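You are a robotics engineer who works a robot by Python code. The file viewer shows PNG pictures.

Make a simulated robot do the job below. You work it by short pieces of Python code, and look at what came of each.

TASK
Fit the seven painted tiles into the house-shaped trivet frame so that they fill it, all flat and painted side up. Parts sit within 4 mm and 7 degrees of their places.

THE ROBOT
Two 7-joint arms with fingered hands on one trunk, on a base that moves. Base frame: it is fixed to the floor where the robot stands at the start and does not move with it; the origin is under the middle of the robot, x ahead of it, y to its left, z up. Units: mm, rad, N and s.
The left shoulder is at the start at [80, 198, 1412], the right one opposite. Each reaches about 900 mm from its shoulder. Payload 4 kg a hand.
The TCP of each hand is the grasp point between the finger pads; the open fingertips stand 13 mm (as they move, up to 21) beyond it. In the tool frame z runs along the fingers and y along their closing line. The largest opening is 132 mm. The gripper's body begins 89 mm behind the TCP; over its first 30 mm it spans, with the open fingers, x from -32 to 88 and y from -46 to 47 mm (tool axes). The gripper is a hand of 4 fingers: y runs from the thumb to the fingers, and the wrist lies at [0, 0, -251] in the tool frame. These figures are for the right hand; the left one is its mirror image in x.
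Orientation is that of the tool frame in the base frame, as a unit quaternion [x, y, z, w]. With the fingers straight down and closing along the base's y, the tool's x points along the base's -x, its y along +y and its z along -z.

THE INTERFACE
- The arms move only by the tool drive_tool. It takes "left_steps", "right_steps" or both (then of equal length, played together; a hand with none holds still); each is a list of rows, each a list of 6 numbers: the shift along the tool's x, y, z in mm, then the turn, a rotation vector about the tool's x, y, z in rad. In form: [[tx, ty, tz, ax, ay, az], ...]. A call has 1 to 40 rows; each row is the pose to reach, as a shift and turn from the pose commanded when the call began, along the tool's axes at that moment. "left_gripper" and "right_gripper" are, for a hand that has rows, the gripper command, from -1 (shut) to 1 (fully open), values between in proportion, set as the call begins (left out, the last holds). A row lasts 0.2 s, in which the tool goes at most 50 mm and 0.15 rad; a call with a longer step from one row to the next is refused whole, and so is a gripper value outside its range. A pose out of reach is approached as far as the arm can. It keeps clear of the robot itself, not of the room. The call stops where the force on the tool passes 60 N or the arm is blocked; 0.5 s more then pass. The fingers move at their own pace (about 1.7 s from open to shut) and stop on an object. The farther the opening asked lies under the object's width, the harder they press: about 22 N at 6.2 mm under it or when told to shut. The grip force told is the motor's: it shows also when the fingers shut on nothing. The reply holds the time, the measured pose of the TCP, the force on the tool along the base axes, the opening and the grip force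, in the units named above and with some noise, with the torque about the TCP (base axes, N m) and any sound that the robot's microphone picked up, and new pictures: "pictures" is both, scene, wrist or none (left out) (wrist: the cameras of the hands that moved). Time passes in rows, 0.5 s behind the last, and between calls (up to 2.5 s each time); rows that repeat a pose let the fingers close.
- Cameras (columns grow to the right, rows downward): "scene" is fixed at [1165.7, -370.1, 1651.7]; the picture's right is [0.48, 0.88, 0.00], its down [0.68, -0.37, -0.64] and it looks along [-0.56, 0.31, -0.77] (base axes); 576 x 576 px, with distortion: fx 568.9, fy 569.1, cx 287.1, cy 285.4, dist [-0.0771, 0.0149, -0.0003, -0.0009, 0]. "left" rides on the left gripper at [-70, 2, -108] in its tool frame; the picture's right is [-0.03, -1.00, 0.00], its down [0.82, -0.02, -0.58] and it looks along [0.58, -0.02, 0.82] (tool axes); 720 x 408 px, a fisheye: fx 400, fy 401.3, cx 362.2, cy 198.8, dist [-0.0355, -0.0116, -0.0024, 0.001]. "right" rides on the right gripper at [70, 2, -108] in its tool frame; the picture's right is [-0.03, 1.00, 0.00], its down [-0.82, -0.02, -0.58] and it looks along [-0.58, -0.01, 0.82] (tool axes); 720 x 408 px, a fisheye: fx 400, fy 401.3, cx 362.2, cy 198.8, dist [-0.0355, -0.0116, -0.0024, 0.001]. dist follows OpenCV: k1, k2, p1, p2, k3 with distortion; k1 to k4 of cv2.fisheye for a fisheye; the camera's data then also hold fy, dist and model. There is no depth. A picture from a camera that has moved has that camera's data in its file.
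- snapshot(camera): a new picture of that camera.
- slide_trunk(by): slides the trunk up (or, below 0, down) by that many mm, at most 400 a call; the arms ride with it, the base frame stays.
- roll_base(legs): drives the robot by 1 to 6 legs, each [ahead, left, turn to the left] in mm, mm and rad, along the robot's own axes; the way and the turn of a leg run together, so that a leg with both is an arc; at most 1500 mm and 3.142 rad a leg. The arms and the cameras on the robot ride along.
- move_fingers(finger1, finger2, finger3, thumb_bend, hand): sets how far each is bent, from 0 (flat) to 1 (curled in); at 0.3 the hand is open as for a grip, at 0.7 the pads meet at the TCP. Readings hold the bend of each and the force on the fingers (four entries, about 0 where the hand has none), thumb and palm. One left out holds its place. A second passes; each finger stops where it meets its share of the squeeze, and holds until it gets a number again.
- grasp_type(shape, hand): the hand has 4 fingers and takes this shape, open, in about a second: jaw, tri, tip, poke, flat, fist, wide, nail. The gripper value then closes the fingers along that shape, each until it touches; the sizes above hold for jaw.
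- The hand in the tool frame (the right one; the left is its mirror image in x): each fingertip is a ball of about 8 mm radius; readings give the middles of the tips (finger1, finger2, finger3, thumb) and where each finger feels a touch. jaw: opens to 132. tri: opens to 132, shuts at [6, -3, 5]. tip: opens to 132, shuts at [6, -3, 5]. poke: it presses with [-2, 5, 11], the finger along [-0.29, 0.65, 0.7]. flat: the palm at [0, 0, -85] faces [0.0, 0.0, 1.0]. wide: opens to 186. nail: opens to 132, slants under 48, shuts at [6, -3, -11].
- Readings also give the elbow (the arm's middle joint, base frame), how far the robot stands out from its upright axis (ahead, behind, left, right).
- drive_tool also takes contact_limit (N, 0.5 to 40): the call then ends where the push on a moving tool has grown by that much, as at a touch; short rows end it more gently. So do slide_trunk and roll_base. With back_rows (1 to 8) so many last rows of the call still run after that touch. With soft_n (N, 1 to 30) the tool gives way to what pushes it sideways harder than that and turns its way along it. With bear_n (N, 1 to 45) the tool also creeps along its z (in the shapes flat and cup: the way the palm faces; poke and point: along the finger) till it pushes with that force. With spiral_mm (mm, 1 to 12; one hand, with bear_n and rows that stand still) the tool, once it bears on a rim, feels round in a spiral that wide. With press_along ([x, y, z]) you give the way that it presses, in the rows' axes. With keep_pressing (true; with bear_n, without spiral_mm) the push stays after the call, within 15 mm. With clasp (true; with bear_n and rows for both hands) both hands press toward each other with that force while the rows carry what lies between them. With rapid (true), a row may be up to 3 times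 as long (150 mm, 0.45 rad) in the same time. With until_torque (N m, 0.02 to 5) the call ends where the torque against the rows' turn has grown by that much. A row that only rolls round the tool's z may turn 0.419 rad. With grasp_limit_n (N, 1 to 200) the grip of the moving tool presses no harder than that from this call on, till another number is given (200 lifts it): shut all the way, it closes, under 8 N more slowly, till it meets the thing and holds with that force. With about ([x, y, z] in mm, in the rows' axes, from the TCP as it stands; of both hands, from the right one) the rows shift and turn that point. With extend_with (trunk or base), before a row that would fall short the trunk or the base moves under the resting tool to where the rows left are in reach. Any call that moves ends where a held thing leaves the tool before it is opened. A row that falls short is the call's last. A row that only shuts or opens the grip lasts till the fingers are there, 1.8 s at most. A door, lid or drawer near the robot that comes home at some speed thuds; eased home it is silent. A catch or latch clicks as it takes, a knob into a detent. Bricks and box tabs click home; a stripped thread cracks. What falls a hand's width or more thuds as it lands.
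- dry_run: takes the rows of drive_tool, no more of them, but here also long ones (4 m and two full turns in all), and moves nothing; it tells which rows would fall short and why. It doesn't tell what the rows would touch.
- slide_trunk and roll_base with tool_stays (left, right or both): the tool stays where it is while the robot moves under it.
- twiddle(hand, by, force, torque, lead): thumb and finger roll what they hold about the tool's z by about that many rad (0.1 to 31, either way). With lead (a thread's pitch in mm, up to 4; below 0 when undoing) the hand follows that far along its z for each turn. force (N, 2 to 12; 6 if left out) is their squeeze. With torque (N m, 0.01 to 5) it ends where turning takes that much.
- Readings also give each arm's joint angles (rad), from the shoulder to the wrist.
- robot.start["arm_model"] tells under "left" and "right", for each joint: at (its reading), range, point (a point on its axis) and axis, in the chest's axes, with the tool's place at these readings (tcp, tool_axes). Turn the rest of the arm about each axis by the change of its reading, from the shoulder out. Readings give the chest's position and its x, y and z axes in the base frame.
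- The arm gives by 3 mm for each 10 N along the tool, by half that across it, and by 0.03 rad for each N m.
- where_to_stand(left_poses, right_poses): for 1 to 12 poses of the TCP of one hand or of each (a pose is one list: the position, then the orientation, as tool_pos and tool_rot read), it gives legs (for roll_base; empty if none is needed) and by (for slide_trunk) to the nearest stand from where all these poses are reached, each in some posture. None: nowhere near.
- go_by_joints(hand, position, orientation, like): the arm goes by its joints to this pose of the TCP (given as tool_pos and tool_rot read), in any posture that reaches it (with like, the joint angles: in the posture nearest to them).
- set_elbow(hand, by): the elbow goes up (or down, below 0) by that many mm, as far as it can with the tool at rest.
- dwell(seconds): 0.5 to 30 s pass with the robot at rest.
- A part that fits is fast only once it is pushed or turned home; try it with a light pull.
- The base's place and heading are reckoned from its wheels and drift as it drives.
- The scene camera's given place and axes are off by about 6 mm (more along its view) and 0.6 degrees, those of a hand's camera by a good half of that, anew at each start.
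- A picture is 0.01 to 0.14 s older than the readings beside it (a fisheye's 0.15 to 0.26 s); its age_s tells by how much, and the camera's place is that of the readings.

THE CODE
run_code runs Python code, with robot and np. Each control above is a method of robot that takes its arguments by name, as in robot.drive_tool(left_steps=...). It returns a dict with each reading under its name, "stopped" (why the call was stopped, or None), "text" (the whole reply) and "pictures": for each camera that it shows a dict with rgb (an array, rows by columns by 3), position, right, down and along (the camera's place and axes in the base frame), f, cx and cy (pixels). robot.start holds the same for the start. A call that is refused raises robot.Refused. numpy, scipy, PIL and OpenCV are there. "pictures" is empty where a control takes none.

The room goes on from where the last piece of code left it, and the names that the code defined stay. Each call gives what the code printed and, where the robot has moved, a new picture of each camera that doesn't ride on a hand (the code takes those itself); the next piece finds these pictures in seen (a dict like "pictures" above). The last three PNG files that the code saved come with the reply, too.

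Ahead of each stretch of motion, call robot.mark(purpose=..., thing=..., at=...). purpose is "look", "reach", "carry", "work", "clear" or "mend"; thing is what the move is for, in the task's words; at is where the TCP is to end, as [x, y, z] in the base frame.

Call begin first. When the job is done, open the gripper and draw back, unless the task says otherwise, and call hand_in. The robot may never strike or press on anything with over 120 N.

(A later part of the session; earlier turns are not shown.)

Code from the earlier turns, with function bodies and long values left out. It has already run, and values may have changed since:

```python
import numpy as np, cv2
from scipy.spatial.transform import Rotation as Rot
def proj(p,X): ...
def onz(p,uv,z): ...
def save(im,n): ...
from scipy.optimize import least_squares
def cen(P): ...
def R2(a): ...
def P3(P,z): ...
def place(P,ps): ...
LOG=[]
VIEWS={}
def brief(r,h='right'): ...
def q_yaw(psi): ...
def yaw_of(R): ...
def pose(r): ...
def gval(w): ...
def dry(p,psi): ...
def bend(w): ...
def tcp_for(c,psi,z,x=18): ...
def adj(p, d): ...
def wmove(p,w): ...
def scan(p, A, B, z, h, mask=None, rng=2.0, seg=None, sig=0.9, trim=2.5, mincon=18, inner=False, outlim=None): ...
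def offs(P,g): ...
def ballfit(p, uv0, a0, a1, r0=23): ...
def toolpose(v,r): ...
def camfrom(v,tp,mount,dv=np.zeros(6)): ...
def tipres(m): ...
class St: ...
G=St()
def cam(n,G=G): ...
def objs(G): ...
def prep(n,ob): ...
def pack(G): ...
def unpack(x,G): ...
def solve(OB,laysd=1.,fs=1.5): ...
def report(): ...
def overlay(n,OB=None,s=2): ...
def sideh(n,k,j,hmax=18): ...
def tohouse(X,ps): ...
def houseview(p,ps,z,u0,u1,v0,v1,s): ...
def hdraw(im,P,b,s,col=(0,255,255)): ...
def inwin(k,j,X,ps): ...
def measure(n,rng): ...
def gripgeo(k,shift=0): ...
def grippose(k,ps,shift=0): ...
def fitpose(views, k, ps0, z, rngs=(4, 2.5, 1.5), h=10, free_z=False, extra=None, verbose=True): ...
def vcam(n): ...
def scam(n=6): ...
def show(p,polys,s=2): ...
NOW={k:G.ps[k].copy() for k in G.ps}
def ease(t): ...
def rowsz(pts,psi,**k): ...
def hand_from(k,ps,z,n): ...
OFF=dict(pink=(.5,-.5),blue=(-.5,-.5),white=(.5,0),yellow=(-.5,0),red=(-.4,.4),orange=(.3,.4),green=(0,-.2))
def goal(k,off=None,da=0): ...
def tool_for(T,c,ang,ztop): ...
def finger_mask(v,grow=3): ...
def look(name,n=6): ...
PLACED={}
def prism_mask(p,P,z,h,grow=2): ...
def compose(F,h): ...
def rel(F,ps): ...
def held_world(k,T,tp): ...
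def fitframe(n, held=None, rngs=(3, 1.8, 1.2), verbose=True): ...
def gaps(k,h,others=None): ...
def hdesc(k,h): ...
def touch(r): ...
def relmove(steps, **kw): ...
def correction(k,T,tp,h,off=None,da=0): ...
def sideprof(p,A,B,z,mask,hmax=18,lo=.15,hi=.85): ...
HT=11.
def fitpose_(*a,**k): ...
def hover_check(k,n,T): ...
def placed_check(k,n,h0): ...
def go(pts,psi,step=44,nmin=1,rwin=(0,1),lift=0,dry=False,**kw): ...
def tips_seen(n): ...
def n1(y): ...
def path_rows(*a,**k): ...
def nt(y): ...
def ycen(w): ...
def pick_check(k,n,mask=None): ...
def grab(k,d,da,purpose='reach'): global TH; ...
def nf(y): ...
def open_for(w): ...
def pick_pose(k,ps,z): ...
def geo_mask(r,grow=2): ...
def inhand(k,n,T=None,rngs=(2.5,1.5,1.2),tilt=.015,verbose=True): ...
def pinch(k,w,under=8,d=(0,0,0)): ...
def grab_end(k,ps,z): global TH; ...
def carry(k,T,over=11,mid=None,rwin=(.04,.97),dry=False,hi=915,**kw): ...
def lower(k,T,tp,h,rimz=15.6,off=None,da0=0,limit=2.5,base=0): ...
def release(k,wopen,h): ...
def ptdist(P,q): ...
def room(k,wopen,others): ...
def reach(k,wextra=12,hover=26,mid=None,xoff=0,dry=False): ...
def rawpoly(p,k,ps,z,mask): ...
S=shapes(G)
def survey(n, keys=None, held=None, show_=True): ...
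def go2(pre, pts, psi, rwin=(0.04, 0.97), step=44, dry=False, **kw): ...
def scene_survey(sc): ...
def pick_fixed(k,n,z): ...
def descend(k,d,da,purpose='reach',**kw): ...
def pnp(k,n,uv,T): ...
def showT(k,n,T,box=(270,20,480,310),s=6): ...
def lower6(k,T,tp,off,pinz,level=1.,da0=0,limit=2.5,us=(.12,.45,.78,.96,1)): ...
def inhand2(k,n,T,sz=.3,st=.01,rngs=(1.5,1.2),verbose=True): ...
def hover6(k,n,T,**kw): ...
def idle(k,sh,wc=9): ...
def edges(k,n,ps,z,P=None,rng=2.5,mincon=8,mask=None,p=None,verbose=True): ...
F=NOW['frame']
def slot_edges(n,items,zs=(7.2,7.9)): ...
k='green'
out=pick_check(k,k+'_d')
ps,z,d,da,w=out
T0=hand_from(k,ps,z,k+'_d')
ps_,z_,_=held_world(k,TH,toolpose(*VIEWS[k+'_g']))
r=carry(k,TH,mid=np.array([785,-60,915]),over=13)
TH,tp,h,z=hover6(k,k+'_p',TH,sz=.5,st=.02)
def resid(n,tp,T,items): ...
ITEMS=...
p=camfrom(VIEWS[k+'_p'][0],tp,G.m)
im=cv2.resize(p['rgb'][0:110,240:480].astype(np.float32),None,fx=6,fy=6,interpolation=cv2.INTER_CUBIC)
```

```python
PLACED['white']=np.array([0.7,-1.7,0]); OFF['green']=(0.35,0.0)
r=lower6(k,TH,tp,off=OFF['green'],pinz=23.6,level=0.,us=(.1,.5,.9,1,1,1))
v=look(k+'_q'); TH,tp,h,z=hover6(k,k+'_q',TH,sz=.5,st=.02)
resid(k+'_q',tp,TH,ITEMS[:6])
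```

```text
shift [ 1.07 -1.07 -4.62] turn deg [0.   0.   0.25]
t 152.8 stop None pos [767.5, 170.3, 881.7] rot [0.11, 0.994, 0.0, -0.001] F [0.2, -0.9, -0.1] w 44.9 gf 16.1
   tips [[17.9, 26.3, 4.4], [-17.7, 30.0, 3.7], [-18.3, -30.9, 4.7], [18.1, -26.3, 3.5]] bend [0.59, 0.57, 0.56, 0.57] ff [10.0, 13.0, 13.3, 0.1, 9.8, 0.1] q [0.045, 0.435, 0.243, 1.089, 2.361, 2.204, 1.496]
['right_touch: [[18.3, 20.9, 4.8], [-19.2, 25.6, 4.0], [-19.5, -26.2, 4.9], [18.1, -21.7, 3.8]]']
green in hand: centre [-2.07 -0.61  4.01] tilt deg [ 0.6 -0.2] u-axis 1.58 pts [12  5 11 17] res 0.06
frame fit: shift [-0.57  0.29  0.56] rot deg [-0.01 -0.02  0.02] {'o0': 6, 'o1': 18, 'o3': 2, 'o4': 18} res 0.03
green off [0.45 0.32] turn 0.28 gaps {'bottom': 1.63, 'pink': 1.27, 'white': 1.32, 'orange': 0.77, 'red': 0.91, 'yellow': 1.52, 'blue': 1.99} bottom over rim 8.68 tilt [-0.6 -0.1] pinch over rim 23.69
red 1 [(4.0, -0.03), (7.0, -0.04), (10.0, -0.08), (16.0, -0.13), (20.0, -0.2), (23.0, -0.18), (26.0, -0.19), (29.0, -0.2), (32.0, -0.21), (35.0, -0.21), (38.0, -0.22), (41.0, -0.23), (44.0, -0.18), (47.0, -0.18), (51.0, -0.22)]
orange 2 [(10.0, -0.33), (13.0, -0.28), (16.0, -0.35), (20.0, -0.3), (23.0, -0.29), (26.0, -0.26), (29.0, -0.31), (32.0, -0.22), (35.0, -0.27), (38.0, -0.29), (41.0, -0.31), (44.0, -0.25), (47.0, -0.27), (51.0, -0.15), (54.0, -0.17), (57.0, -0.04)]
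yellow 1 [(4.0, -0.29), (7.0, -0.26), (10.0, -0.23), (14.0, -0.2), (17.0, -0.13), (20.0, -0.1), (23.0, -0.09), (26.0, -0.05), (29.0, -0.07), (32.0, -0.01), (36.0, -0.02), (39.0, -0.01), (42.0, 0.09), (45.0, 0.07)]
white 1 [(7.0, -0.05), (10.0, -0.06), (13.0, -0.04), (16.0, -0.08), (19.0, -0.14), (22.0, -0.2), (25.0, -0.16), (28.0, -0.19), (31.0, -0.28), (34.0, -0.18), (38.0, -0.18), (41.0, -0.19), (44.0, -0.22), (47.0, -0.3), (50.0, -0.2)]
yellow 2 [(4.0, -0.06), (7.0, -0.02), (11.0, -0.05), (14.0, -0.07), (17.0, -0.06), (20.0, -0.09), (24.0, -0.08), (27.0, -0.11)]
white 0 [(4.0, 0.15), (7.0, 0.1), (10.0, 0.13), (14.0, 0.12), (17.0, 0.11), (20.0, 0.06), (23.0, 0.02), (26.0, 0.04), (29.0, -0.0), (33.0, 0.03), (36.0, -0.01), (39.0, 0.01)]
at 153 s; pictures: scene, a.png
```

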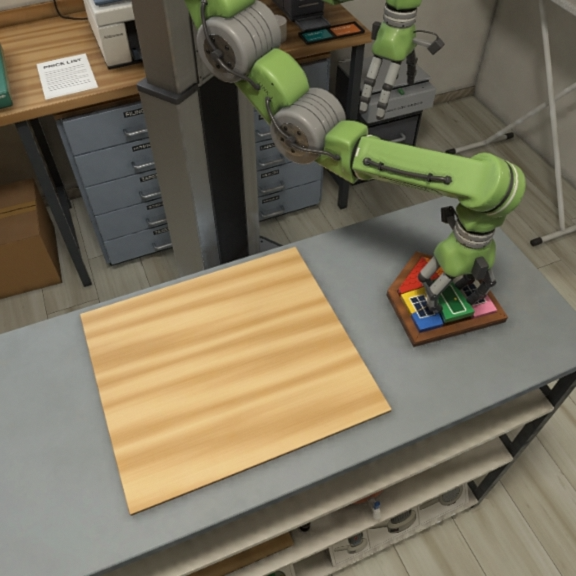

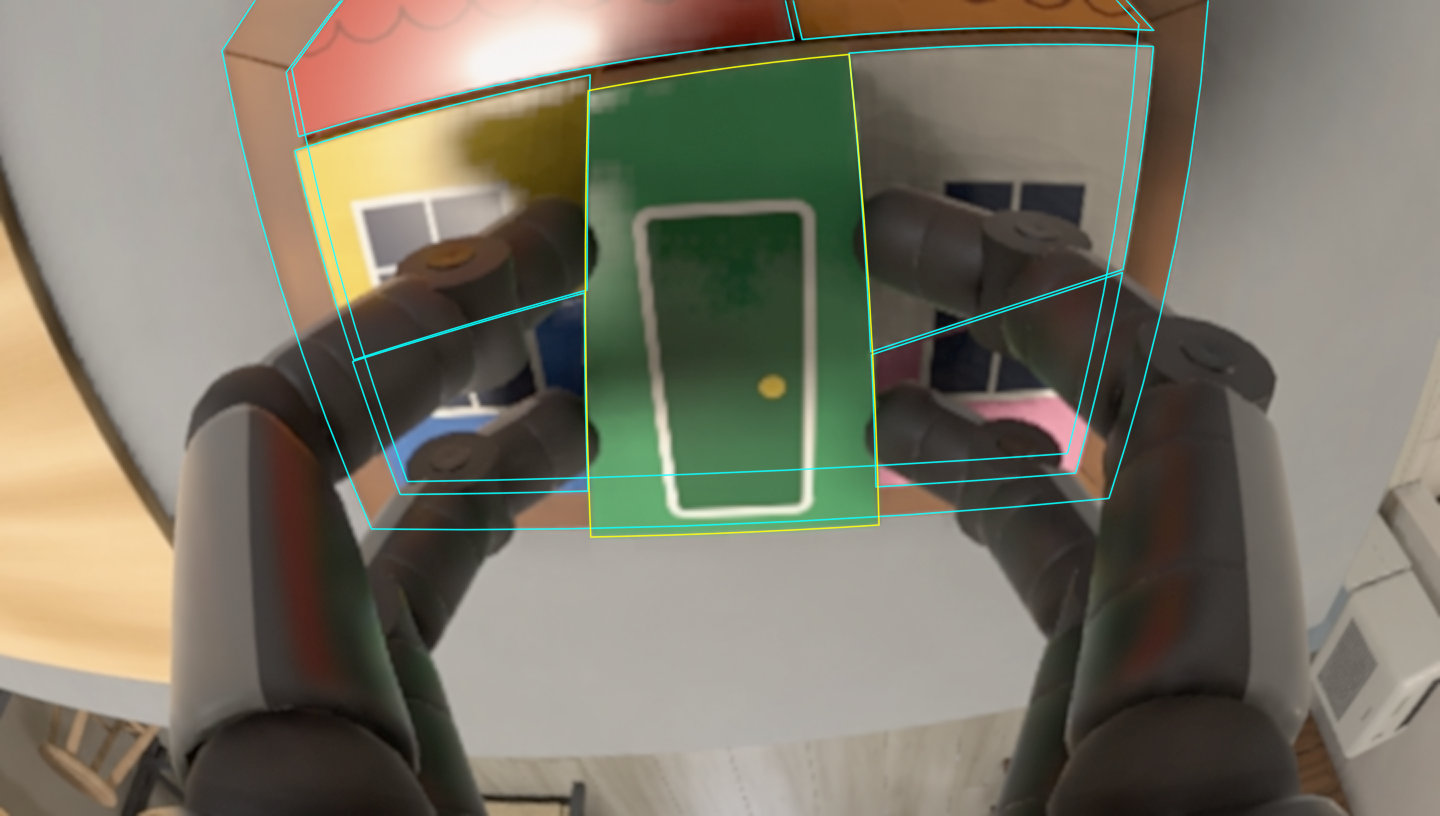

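```python
r=lower6(k,TH,tp,off=(0.35,0.1),pinz=21.5,level=0.,limit=2.,us=(.25,.6,.9,1,1))
v=look(k+'_r'); TH,tp,h,z=hover6(k,k+'_r',TH,sz=.5,st=.02)
resid(k+'_r',tp,TH,ITEMS[:6])
```

```text
shift [ 0.2  -0.13 -2.19] turn deg [0.   0.   0.28]
t 154.0 stop None pos [768.9, 169.3, 879.6] rot [0.115, 0.993, 0.0, 0.0] F [0.7, -0.2, -1.1] w 44.9 gf 16.4
   tips [[17.9, 26.3, 4.4], [-17.7, 30.0, 3.7], [-18.3, -30.9, 4.7], [18.1, -26.3, 3.5]] bend [0.59, 0.57, 0.56, 0.57] ff [10.2, 13.0, 13.3, 0.1, 9.7, 0.1] q [0.047, 0.44, 0.236, 1.084, 2.368, 2.194, 1.51]
['right_touch: [[17.6, 20.7, 4.0], [-18.5, 25.5, 3.5], [-19.6, -26.1, 4.8], [18.2, -22.4, 4.5]]']
green in hand: centre [-2.03 -0.56  3.98] tilt deg [ 0.6 -0.2] u-axis 1.57 pts [12  5 11 17] res 0.05
frame fit: shift [-0.35 -0.33 -0.34] rot deg [-0.05  0.01  0.08] {'o0': 5, 'o1': 19, 'o3': 2, 'o4': 18} res 0.03
green off [ 0.23 -0.34] turn -0.19 gaps {'bottom': 1.03, 'pink': 1.79, 'white': 1.5, 'orange': 1.58, 'red': 1.68, 'yellow': 1.42, 'blue': 1.64} bottom over rim 6.67 tilt [-0.7 -0. ] pinch over rim 21.65
red 1 [(4.0, -0.08), (16.0, -0.15), (20.0, -0.21), (23.0, -0.22), (26.0, -0.23), (29.0, -0.24), (32.0, -0.25), (35.0, -0.26), (38.0, -0.26), (41.0, -0.3), (44.0, -0.25), (47.0, -0.25), (51.0, -0.26)]
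orange 2 [(10.0, -0.43), (13.0, -0.43), (16.0, -0.4), (20.0, -0.34), (23.0, -0.36), (26.0, -0.28), (29.0, -0.35), (32.0, -0.35), (35.0, -0.42), (38.0, -0.39), (41.0, -0.41), (44.0, -0.35), (47.0, -0.34), (51.0, -0.3), (54.0, -0.3), (57.0, -0.2)]
yellow 1 [(4.0, -0.23), (7.0, -0.2), (10.0, -0.19), (14.0, -0.11), (17.0, -0.07), (20.0, -0.04), (23.0, -0.03), (26.0, -0.02), (29.0, -0.01), (32.0, 0.03), (36.0, 0.02), (39.0, 0.06), (42.0, 0.07), (45.0, 0.08)]
white 1 [(7.0, 0.13), (10.0, 0.0), (13.0, -0.03), (16.0, -0.04), (19.0, -0.02), (22.0, -0.06), (25.0, -0.1), (28.0, -0.1), (31.0, -0.0), (34.0, -0.12), (38.0, -0.17), (41.0, -0.18), (44.0, -0.11), (47.0, -0.16), (50.0, -0.19)]
yellow 2 [(4.0, -0.03), (7.0, -0.03), (11.0, -0.02), (14.0, -0.01), (17.0, -0.03), (20.0, -0.06), (24.0, -0.05), (27.0, -0.04)]
white 0 [(4.0, 0.14), (7.0, 0.13), (10.0, 0.11), (14.0, 0.07), (17.0, 0.02), (20.0, 0.08), (23.0, 0.04), (26.0, 0.03), (29.0, 0.02), (33.0, 0.01), (36.0, -0.03), (39.0, -0.07)]
at 154 s; pictures: scene, a.png
```

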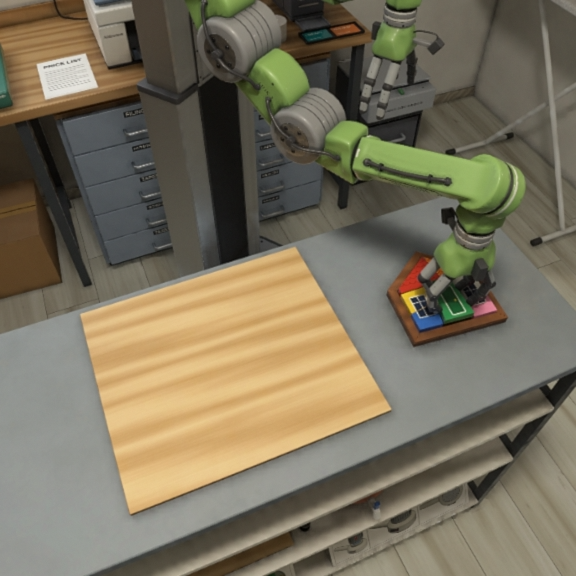

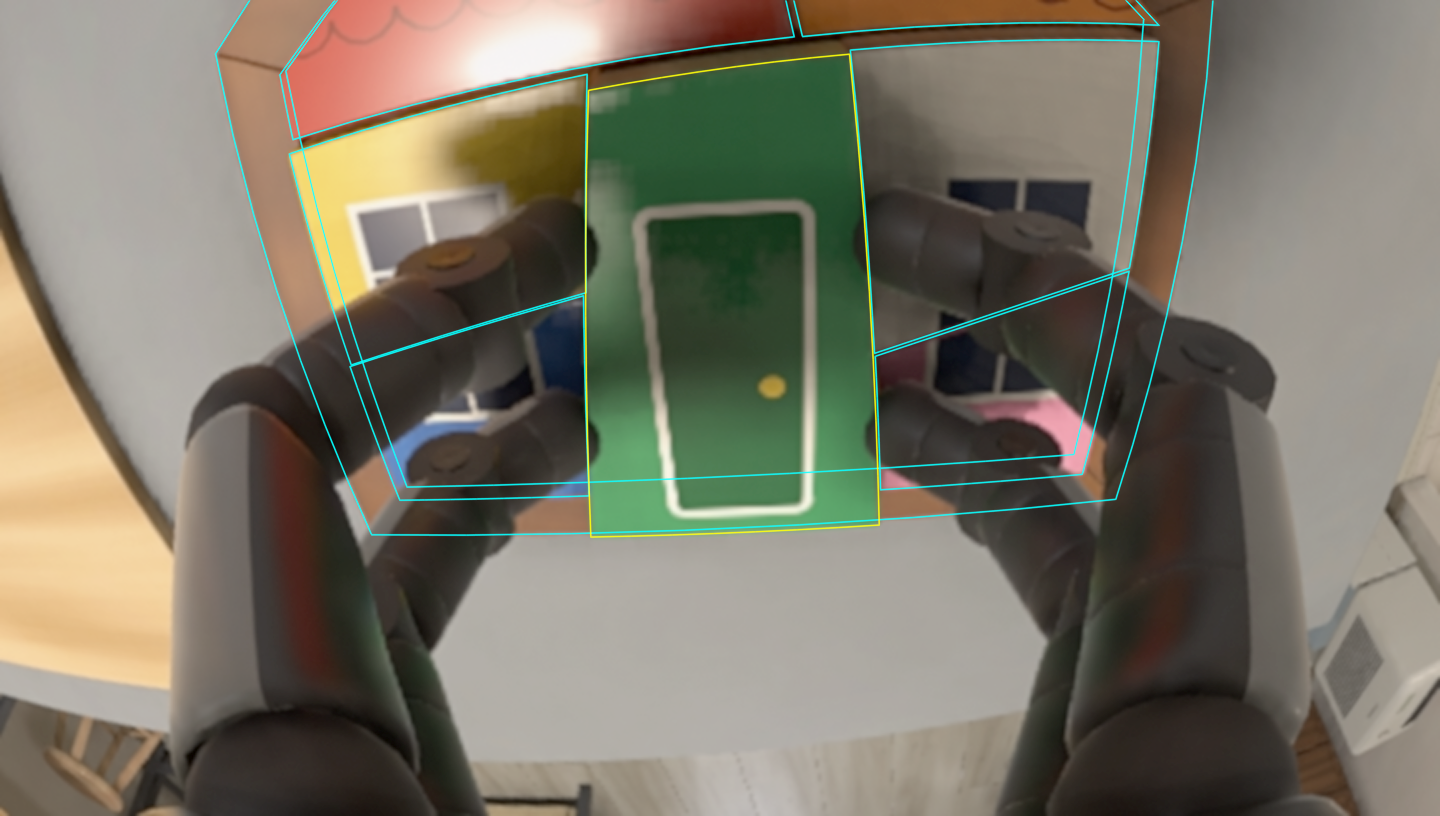

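```python
dv=R2(F[2])@np.array([0.05,0.65]); robot.mark(purpose='carry',thing='green tile',at=(pose(LOG[-1])[0]+np.r_[dv,-.3]).round().tolist())
r=relmove([(np.r_[dv,-.3],0)]*4,grasp_limit_n=7,contact_limit=2.5)
v=look(k+'_r2'); TH,tp,h,z=hover6(k,k+'_r2',TH,sz=.5,st=.02)
```

```text
t 155.2 stop None pos [768.6, 169.4, 879.2] rot [0.116, 0.993, -0.001, 0.0] F [0.9, -0.2, 2.4] w 45.2 gf 6.6
   tips [[18.2, 26.7, 4.3], [-17.8, 31.3, 5.1], [-17.6, -32.6, 5.1], [17.8, -27.9, 3.8]] bend [0.59, 0.56, 0.56, 0.56] ff [3.0, 7.5, 7.6, 0.0, 2.5, 0.0] q [0.045, 0.44, 0.236, 1.086, 2.37, 2.192, 1.511]
['right_touch: [[18.3, 21.3, 5.0], [-18.7, 26.5, 5.8], [-18.6, -27.1, 5.6], [17.7, -21.5, 3.7]]']
green in hand: centre [-1.94 -0.38  4.09] tilt deg [0.8 0.3] u-axis 1.6 pts [13  5 13 17] res 0.06
frame fit: shift [-0.27 -0.33 -0.3 ] rot deg [-0.01 -0.    0.09] {'o0': 7, 'o1': 18, 'o3': 2, 'o4': 17} res 0.05
green off [ 0.44 -0.02] turn -0.21 gaps {'bottom': 1.33, 'pink': 1.57, 'white': 1.25, 'orange': 1.29, 'red': 1.39, 'yellow': 1.58, 'blue': 1.79} bottom over rim 6.20 tilt [-0.8  0.5] pinch over rim 21.29
at 155 s; pictures: scene, a.png
```

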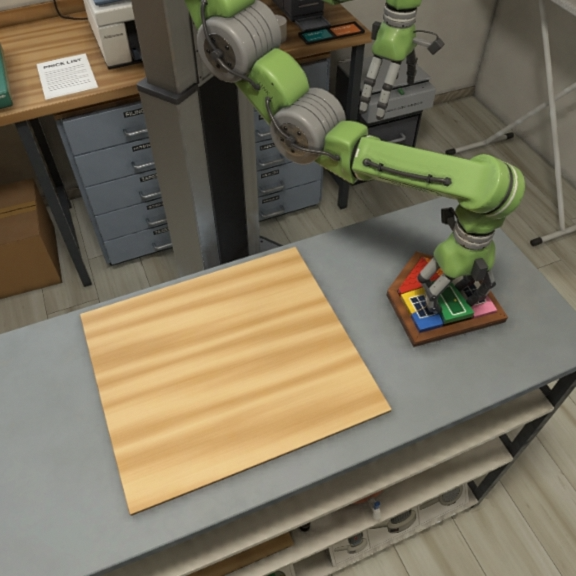

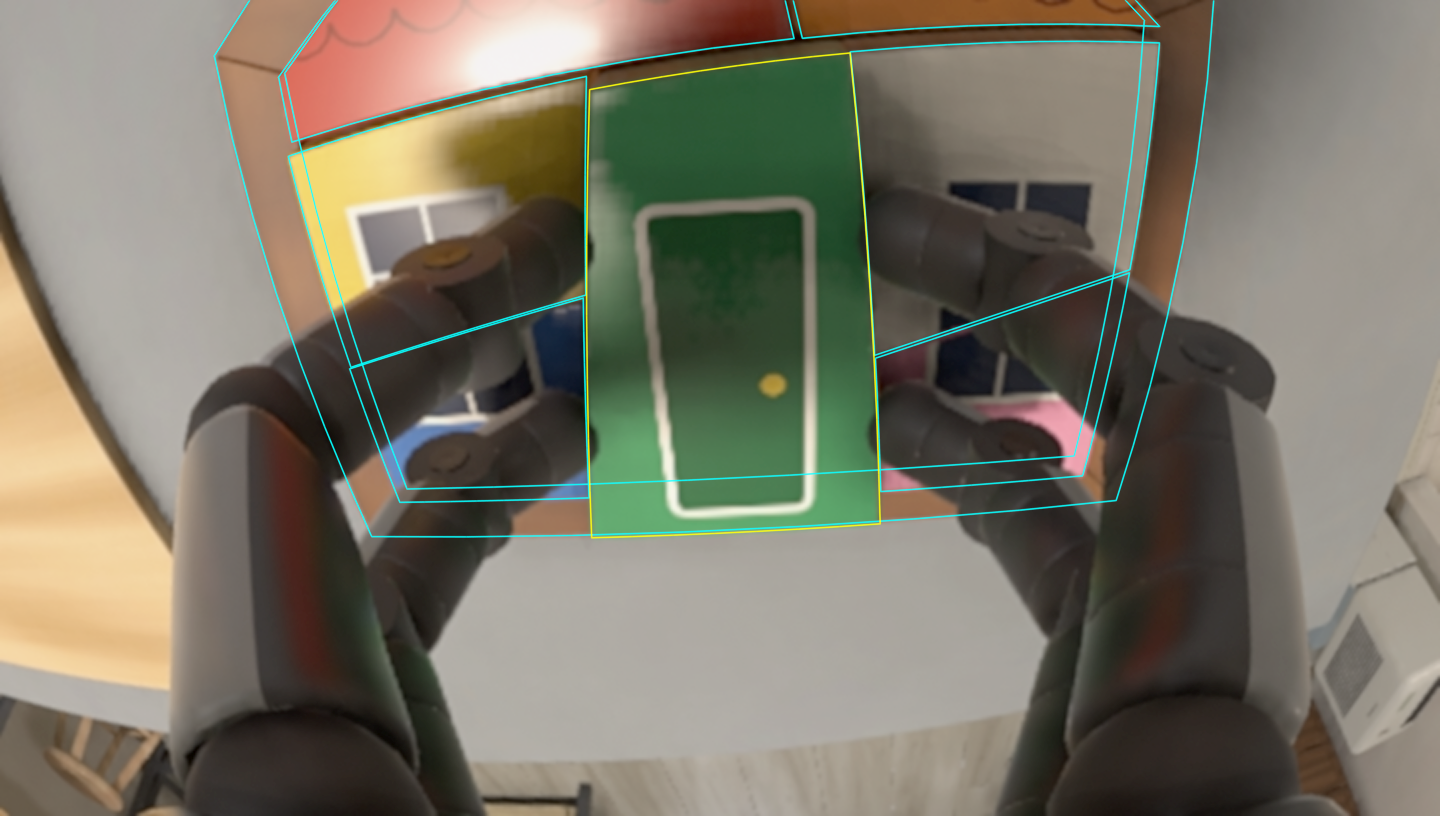

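```python
robot.mark(purpose='clear',thing='green tile',at=(pose(LOG[-1])[0]+[0,0,3]).round().tolist())
r=robot.drive_tool(right_steps=[[0,0,0,0,0,0],[0,0,-1.2,0,0,0],[0,0,-2.5,0,0,0],[0,0,-3,0,0,0],[0,0,-3,0,0,0]],right_gripper=gval(70)); brief(r); print(touch(r))
v=look(k+'_s'); tp=placed_check(k,k+'_s',h)
```

```text
t 157.6 stop None pos [768.7, 170.1, 881.1] rot [0.115, 0.993, -0.001, 0.0] F [-0.1, 0.8, -1.0] w 71.1 gf 0.0
   tips [[17.9, 42.8, 5.3], [-18.6, 42.9, 6.2], [-17.7, -44.0, 5.9], [17.6, -43.1, 4.8]] bend [0.49, 0.48, 0.48, 0.49] ff [0.0, 0.0, 0.0, 0.0, 0.0, 0.1] q [0.045, 0.438, 0.243, 1.087, 2.361, 2.206, 1.503]
[]
frame fit: shift [-1.59  0.03  0.02] rot deg [-0.01  0.01  0.03] {'o0': 37, 'o1': 14, 'o3': 3, 'o4': 14} res 0.04
green in hand: centre [-0.66 -0.11 11.81] tilt deg [-3.5 -0.5] u-axis 2.34 pts [27  6 12 17] res 0.05
  free fit: green off [1.33 2.17] turn 0.52 gaps {'bottom': 3.36, 'pink': 0.06, 'white': 0.22, 'orange': -1.09, 'red': -0.92, 'yellow': 2.01, 'blue': 2.61} top 12.00 tilt [ 3.3 -1.2]
green off [2.06 0.27] turn 0.12 gaps {'bottom': 1.67, 'pink': -0.2, 'white': -0.25, 'orange': 1.03, 'red': 1.15, 'yellow': 3.13, 'blue': 3.6}
at 158 s; pictures: scene, a.png
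```

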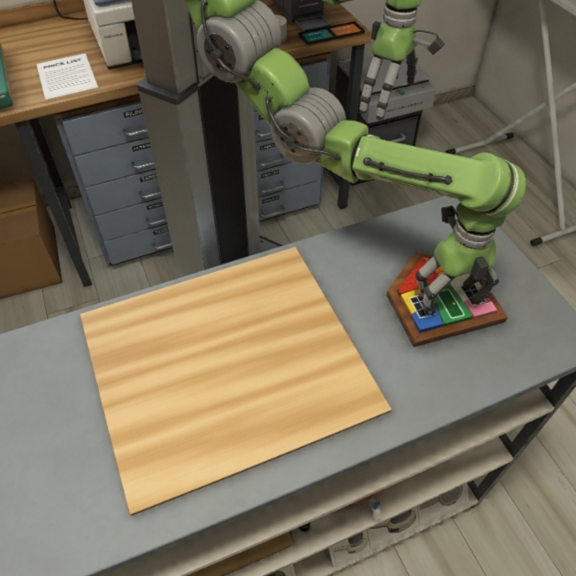

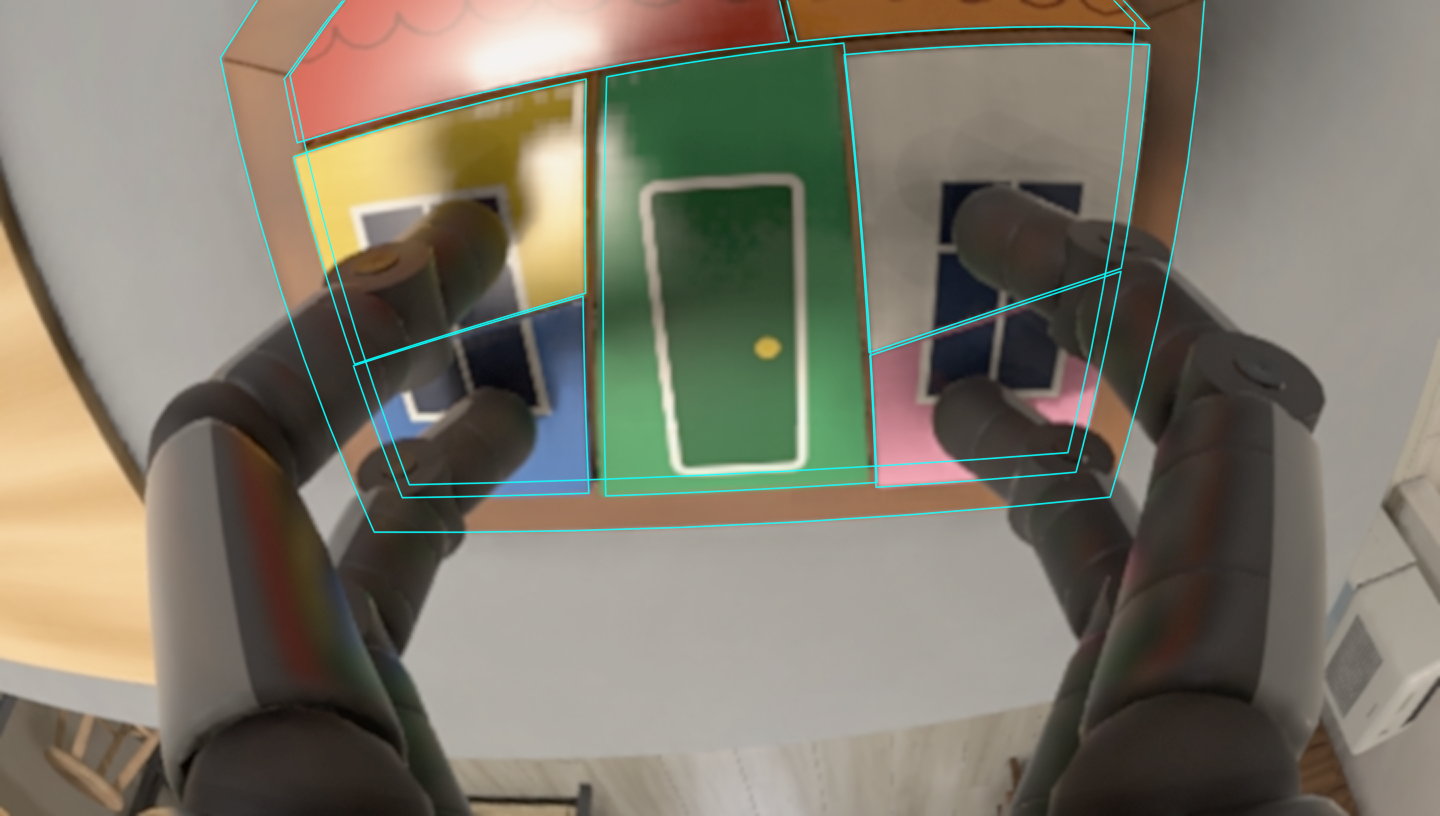

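```python
PLACED['green']=np.array([0.3,0.,0.]); n='green_s'
tp=fitframe(n); p=camfrom(VIEWS[n][0],tp,G.m)
# template alignment: green's face as seen on the board against this picture
def face_fit(k,nref,psref,zref,p,ps0,z0,inset=2.5,mask=None,pref=None):
    pr=vcam(nref) if pref is None else pref; P=S[k]; c=cen(P)
    gx,gy=np.meshgrid(np.arange(P[:,0].min(),P[:,0].max(),.4),np.arange(P[:,1].min(),P[:,1].max(),.4)); X=np.c_[gx.ravel(),gy.ravel()]
    t=np.roll(P,-1,0)-P; t/=np.linalg.norm(t,axis=1)[:,None]; N=np.c_[t[:,1],-t[:,0]]
    X=X[(((X[:,None]-P[None])*N[None]).sum(2)<-inset).all(1)]
    def hp(rgb,s):
        g=np.log(rgb.astype(np.float32).mean(2)+8); return cv2.GaussianBlur(g,(0,0),s)-cv2.GaussianBlur(g,(0,0),4*s)
    from scipy.ndimage import map_coordinates as mc
    uvr=proj(pr,P3(place(X,psref),zref)); x=np.zeros(6); c0=np.r_[place(c[None],ps0)[0],z0]; R0=Rot.from_euler('z',ps0[2])
    for s in (2.,1.2,.9):
        A=mc(hp(pr['rgb'],s),uvr[:,::-1].T,order=3); B=hp(p['rgb'],s); from scipy.ndimage import spline_filter; Bs=spline_filter(B)
        def f(x):
            W=(Rot.from_rotvec(x[3:])*R0).apply(P3(X-c,0))+c0+x[:3]; b=mc(Bs,proj(p,W)[:,::-1].T,order=3,prefilter=False); return b/b.std()-A/A.std()
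        r=least_squares(f,x,x_scale=[1,1,1,.02,.02,.02],diff_step=None,loss='soft_l1',f_scale=.3); x=r.x
    R_=Rot.from_rotvec(x[3:])*R0; W=R_.apply(P3(P-c,0))+c0+x[:3]
    print(k,'off',(tohouse((c0+x[:3])[:2],F)[0]-c).round(2),'turn',round(np.degrees(ps0[2]+x[5]-F[2]),2),'corner tops over rim',(W[:,2]-G.zf).round(2),'rms',round(np.sqrt((r.fun**2).mean()),2)); return W
psr,zr=fitpose_([(vcam('green_d'),finger_mask(vcam('green_d')),1.)],'green',NOW['green'],G.zt,free_z=True)
W=face_fit('green','green_d',psr,zr,p,compose(F,PLACED['green']),G.zf+7.4)
im=show(p,[(place(S[o],compose(F,ho)),G.zf+7.4) for o,ho in PLACED.items() if o!='green']); 
Q=np.concatenate([np.linspace(W[j],W[(j+1)%4],10) for j in range(4)]); uv=(proj(p,Q)+.5)*2-.5
cv2.polylines(im,[np.round(uv*16).astype(np.int32)],True,(255,255,0),1,cv2.LINE_AA,4); save(im,'a.png')
im=cv2.resize(p['rgb'][10:280,200:540].astype(np.float32),None,fx=4,fy=4,interpolation=cv2.INTER_CUBIC); save(255*(np.clip(im,0,255)/255)**.7,'b.png')
```

```text
frame fit: shift [-1.59  0.03  0.02] rot deg [-0.01  0.01  0.03] {'o0': 37, 'o1': 14, 'o3': 3, 'o4': 14} res 0.04
green centre [ 754.5  -262.85] ang -157.21 z 858.99 pts [27 10 26 17] res 0.09
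green off [0.55 0.19] turn 0.16 corner tops over rim [7.08 6.51 6.51 7.06] rms 0.25
at 158 s; pictures: a.png, b.png
```

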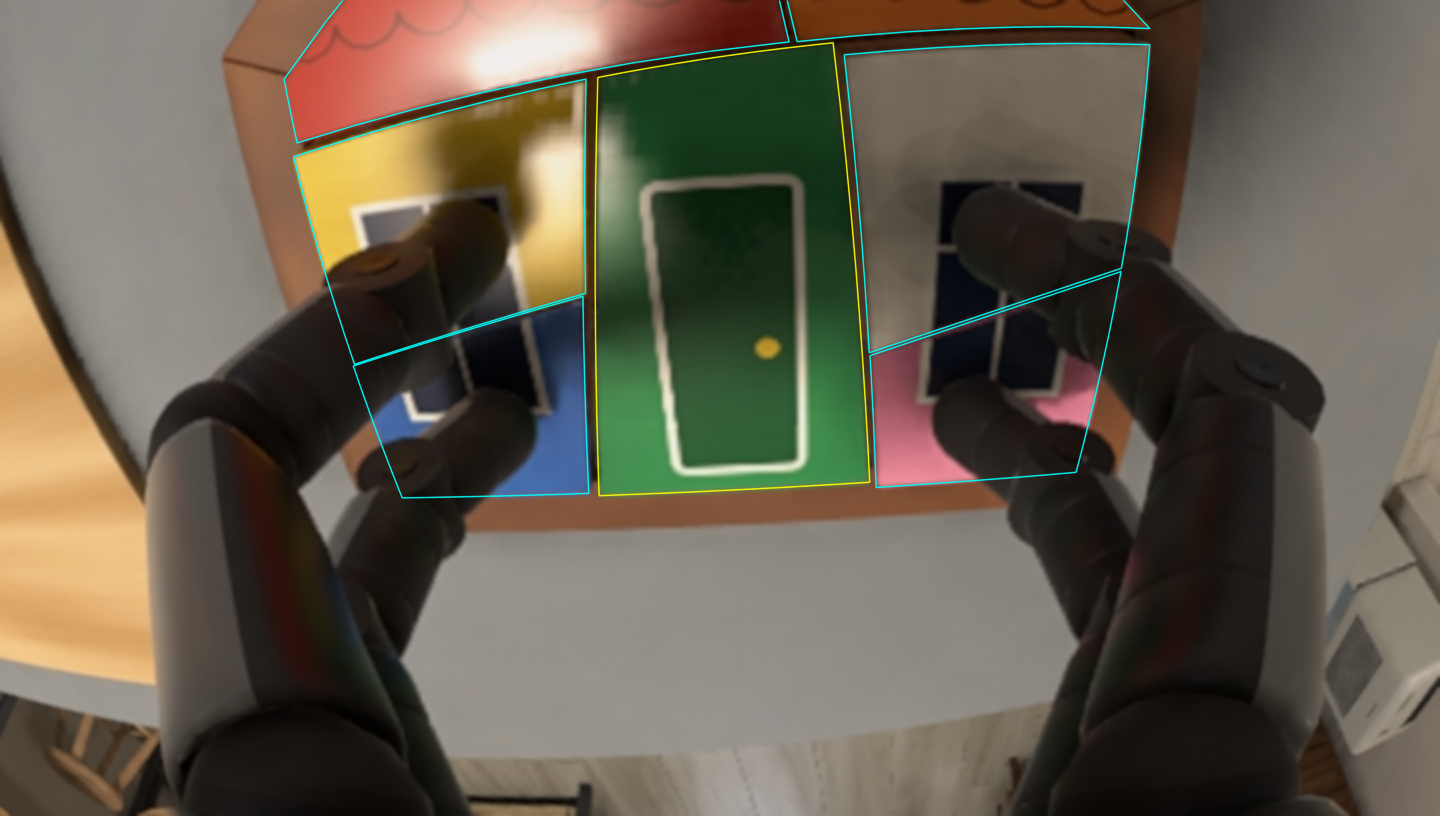

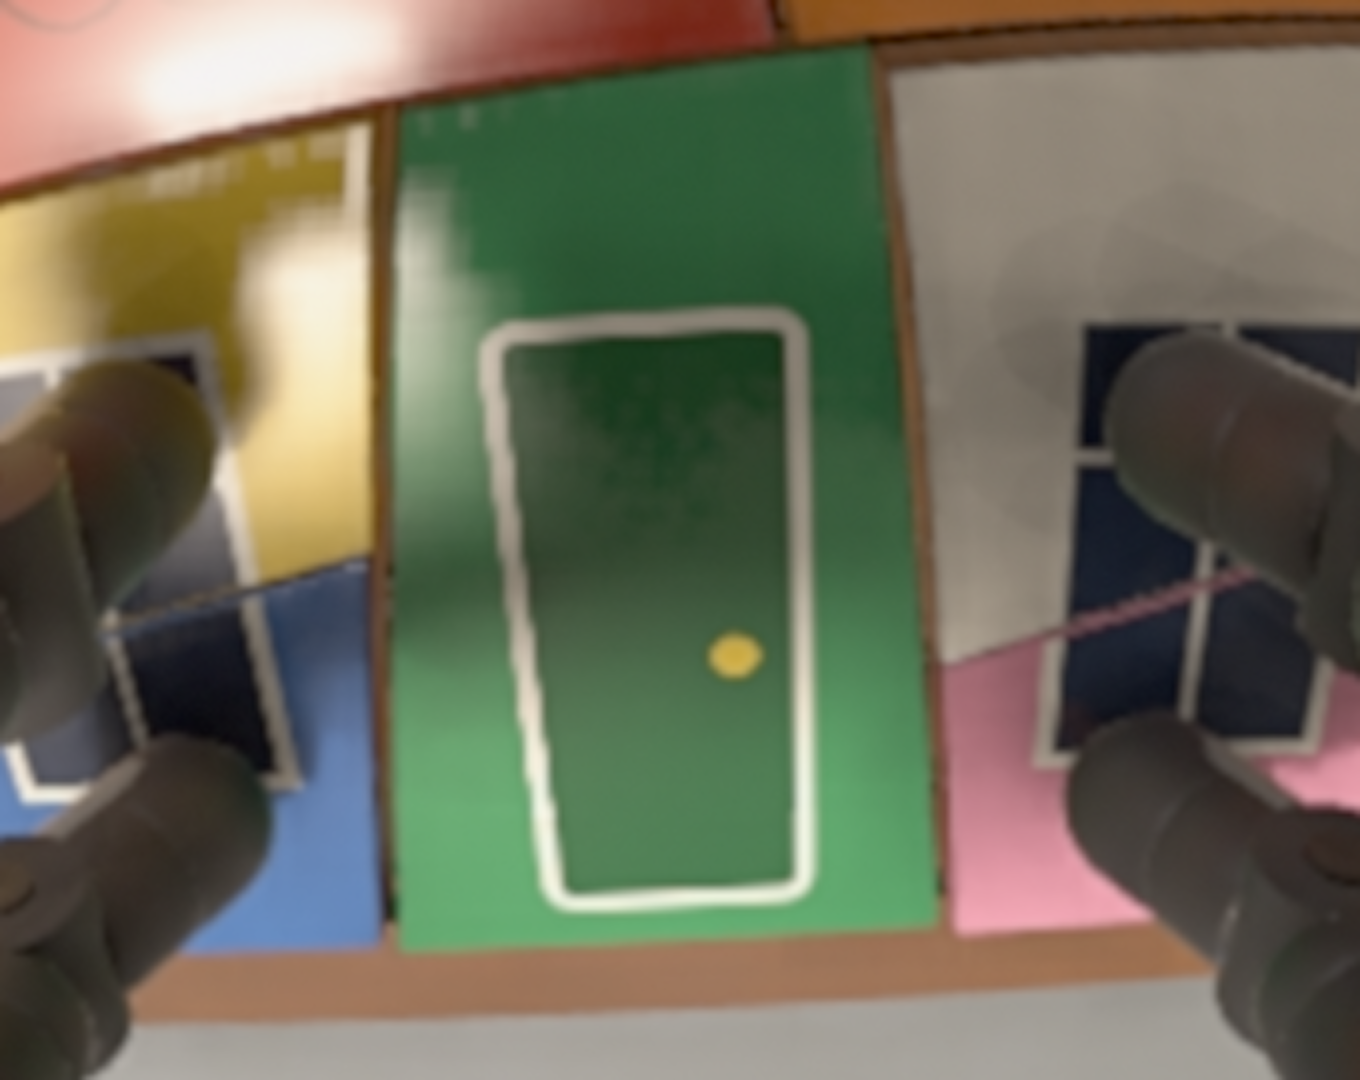

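```python
PLACED['green']=np.array([0.55,0.19,0.])
p0=pose(LOG[-1])[0]; psi=yaw_of(pose(LOG[-1])[1]); tgt=np.array([722.,150.,1005.])
pts=[p0+[0,0,50],p0+[-15,-7,95],tgt]
go(pts,psi,lift=14,dry=True)
robot.mark(purpose='clear',thing='trivet',at=tgt.tolist())
r=go(pts,psi,lift=14,right_gripper=1.0)
v=look('end',8); tp=fitframe('end')
p=camfrom(VIEWS['end'][0],tp,G.m)
save(cv2.resize(p['rgb'].astype(np.float32),None,fx=2,fy=2,interpolation=cv2.INTER_CUBIC).clip(0,255),'a.png')
sc=scam(); scene_survey(sc)
```

```text
8 every row is in reach [[769.0, 170.0, 895.0], [768.0, 170.0, 911.0], [758.0, 165.0, 950.0], [740.0, 157.0, 985.0], [727.0, 152.0, 1000.0], [723.0, 150.0, 1004.0], [722.0, 150.0, 1005.0], [722.0, 150.0, 1005.0]]
t 159.4 stop None pos [720.8, 148.9, 1006.5] rot [0.115, 0.993, -0.001, 0.0] F [-0.5, -0.8, -0.4] w 132.0 gf 0.1
   tips [[17.9, 74.1, 5.3], [-18.4, 73.7, 4.7], [-18.3, -74.2, 5.4], [18.4, -74.0, 5.2]] bend [0.3, 0.3, 0.3, 0.3] ff [0.0, 0.1, 0.0, 0.0, 0.0, 0.1] q [0.037, 0.077, 0.935, 1.056, 1.826, 2.882, 0.977]
frame fit: shift [-0.18  0.6  -0.88] rot deg [0.1  0.03 0.06] {'o0': 32, 'o1': 20, 'o2': 6, 'o3': 4, 'o4': 21} res 0.12
  scene pink off [ 1.62 -1.28] turn 0.59 gaps {'bottom': -0.07, 'Rwall': -0.38, 'white': 0.89, 'green': 2.1}
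  scene white off [ 1.23 -2.02] turn 0.13 gaps {'Rwall': 0.19, 'Rroof': 2.52, 'pink': 0.12, 'orange': 3.22, 'green': 1.73}
  scene orange off [2.07 0.04] turn 0.21 gaps {'Rwall': 0.4, 'Rroof': -0.03, 'Lroof': 3.5, 'white': 2.87, 'red': 0.79, 'green': 0.95}
  scene red off [2.85 0.1 ] turn 0.14 gaps {'Rroof': 0.48, 'Lroof': 3.04, 'Lwall': 4.34, 'orange': -0.05, 'yellow': 0.79, 'green': 1.02}
  scene yellow off [-0.11  0.1 ] turn 0.02 gaps {'Lwall': 1.34, 'red': 1.56, 'blue': 0.27, 'green': 1.94}
  scene blue off [-0.21  0.43] turn 0.35 gaps {'bottom': 1.74, 'Lwall': 1.16, 'yellow': 0.93, 'green': 1.98}
  scene green off [2.13 0.59] turn 0.73 gaps {'bottom': 1.67, 'pink': -0.75, 'white': -0.46, 'orange': 0.47, 'red': 0.68, 'yellow': 2.84, 'blue': 3.59}
at 159 s; pictures: scene, a.png, b.png
```

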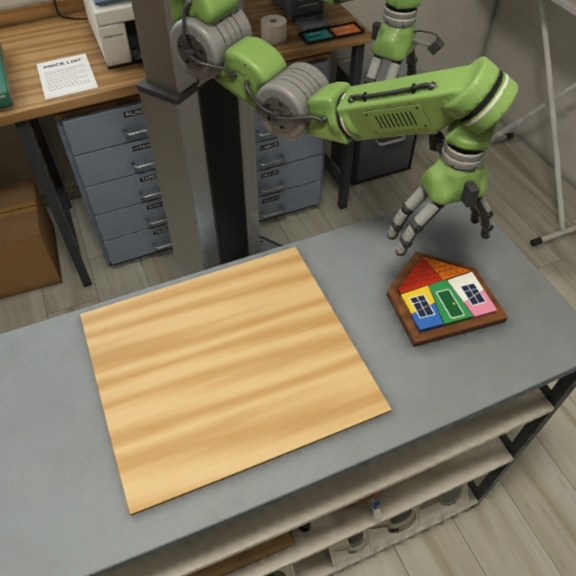

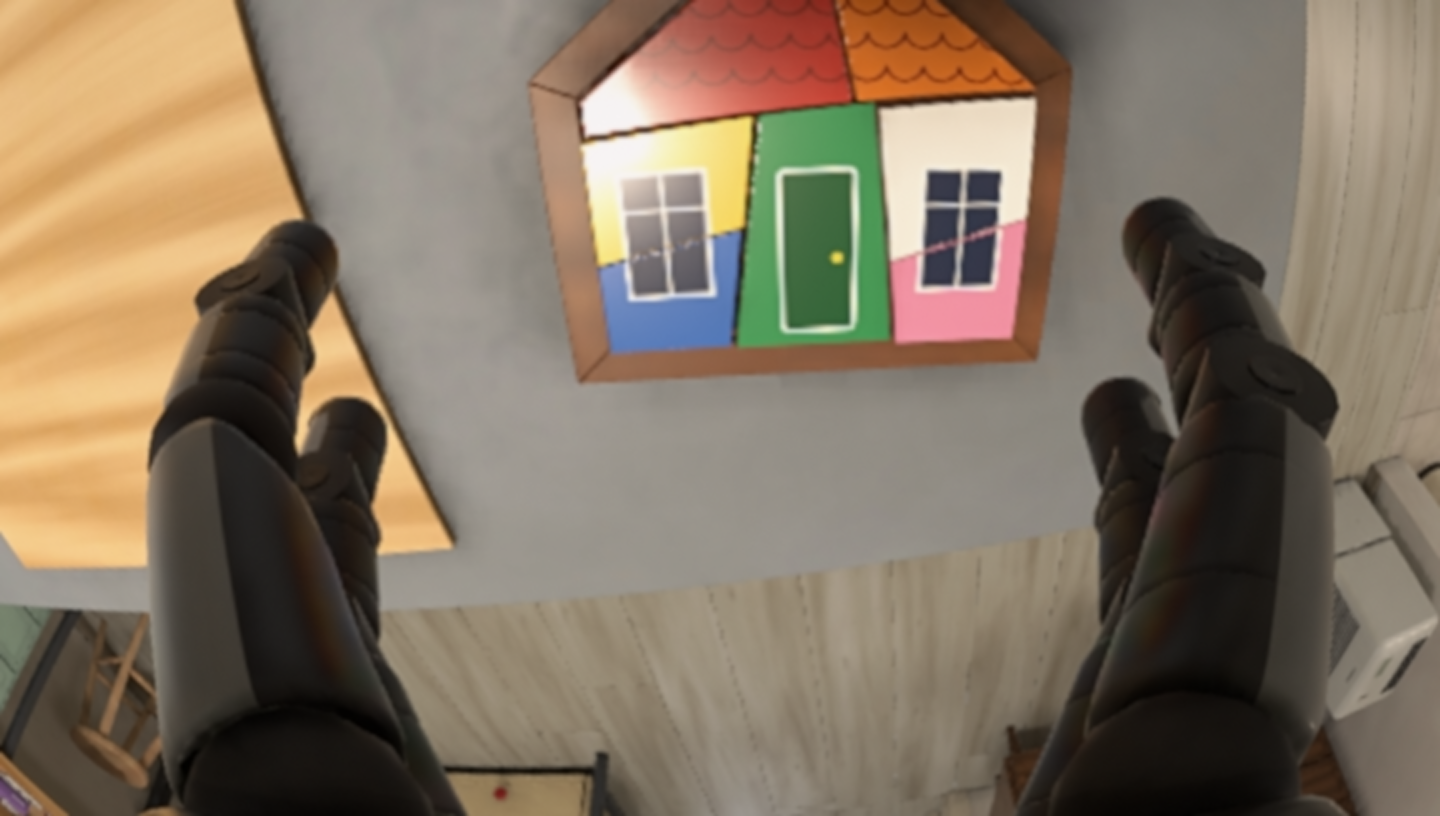

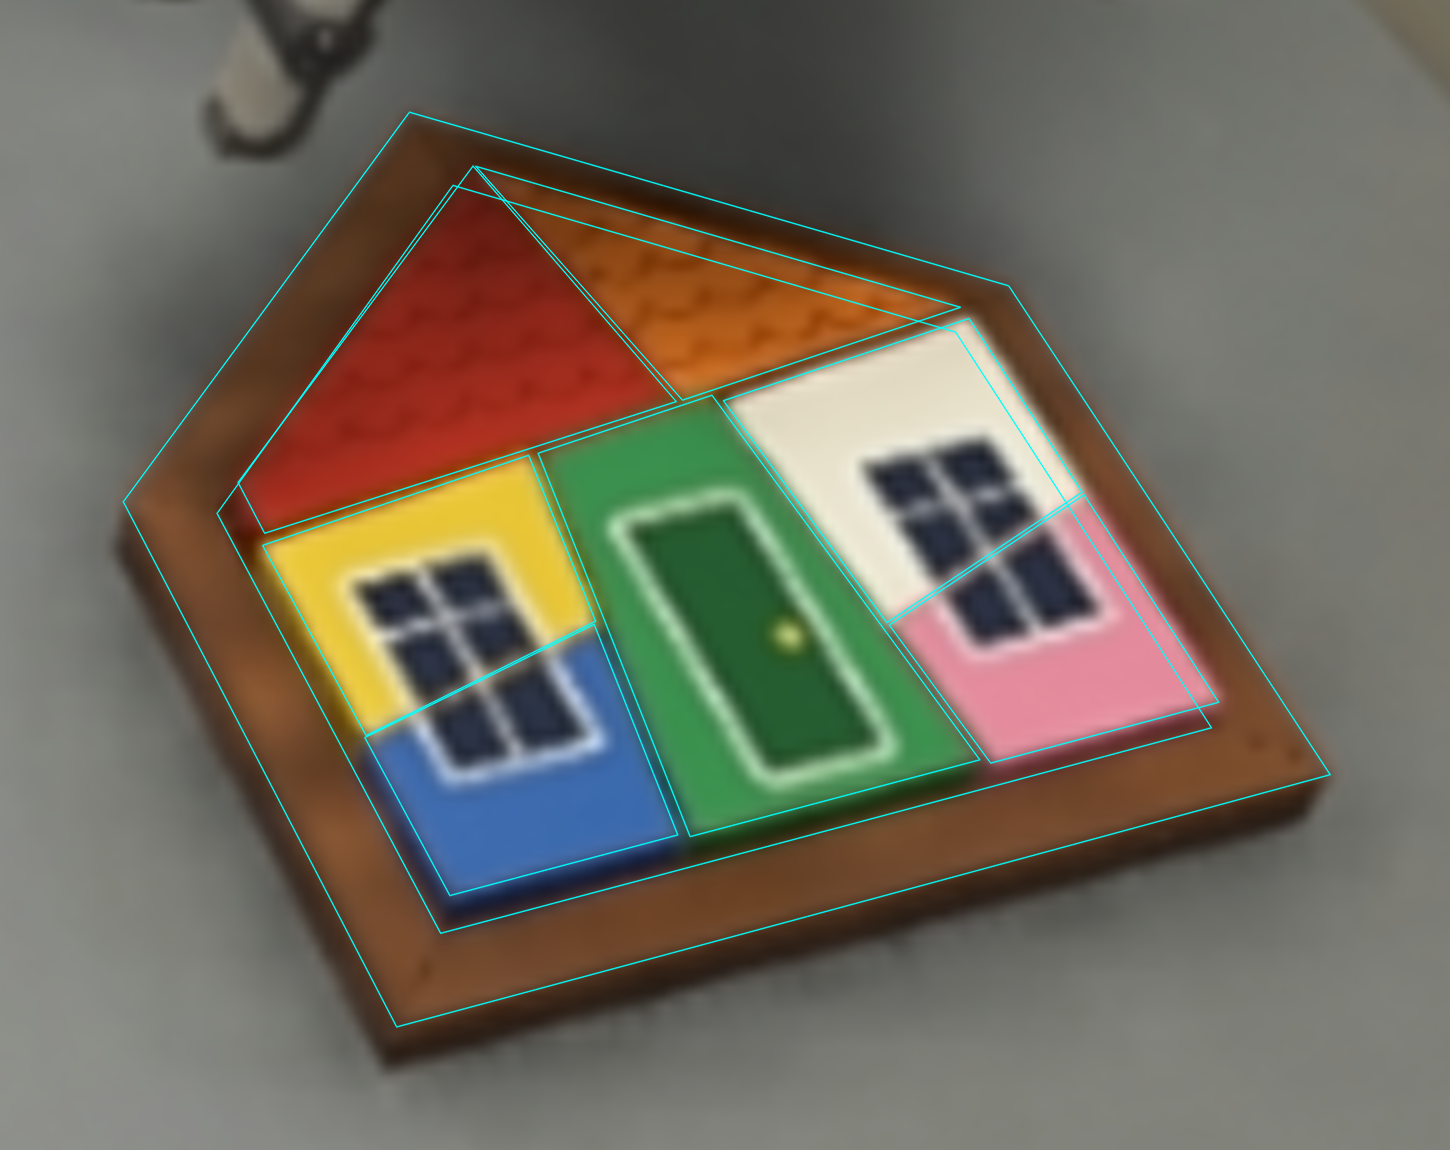

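```python
def ref(kk,n,ps0):
    p=vcam(n); return fitpose_([(p,finger_mask(p),1.)],kk,ps0,G.zt,free_z=True)
for kk,nr,nt in (('red','red_d','red_s'),):
    try:
        psr,zr=ref(kk,nr,NOW[kk]); tp_=fitframe(nt,verbose=False); p_=camfrom(VIEWS[nt][0],tp_,G.m)
        face_fit(kk,nr,psr,zr,p_,compose(F,PLACED[kk]),G.zf+7.6,inset=3)
    except Exception as e: print(kk,e)
# red and orange along their common edge and against their lower neighbours, in the last hand view
v=look('end',10); tp=fitframe('end'); p=camfrom(VIEWS['end'][0],tp,G.m)
im=show(p,[(place(S[o],compose(F,ho)),G.zf+7.35) for o,ho in PLACED.items()],5)[0:1000,1250:2750]; save(im,'a.png')
im=cv2.resize(VIEWS['red_s'][0]['rgb'][230:375,240:500].astype(np.float32),None,fx=5,fy=5,interpolation=cv2.INTER_CUBIC); save(255*(np.clip(im,0,255)/255)**.6,'b.png')
```

```text
red centre [ 696.26 -157.08] ang -66.99 z 858.61 pts [ 2 22 19 25] res 0.08
red off [1.24 0.15] turn -0.82 corner tops over rim [7.81 7.82 7.8  7.72] rms 0.51
frame fit: shift [-0.18  0.59 -0.89] rot deg [0.1  0.02 0.06] {'o0': 32, 'o1': 20, 'o2': 6, 'o3': 4, 'o4': 21} res 0.12
at 159 s; pictures: a.png, b.png
```

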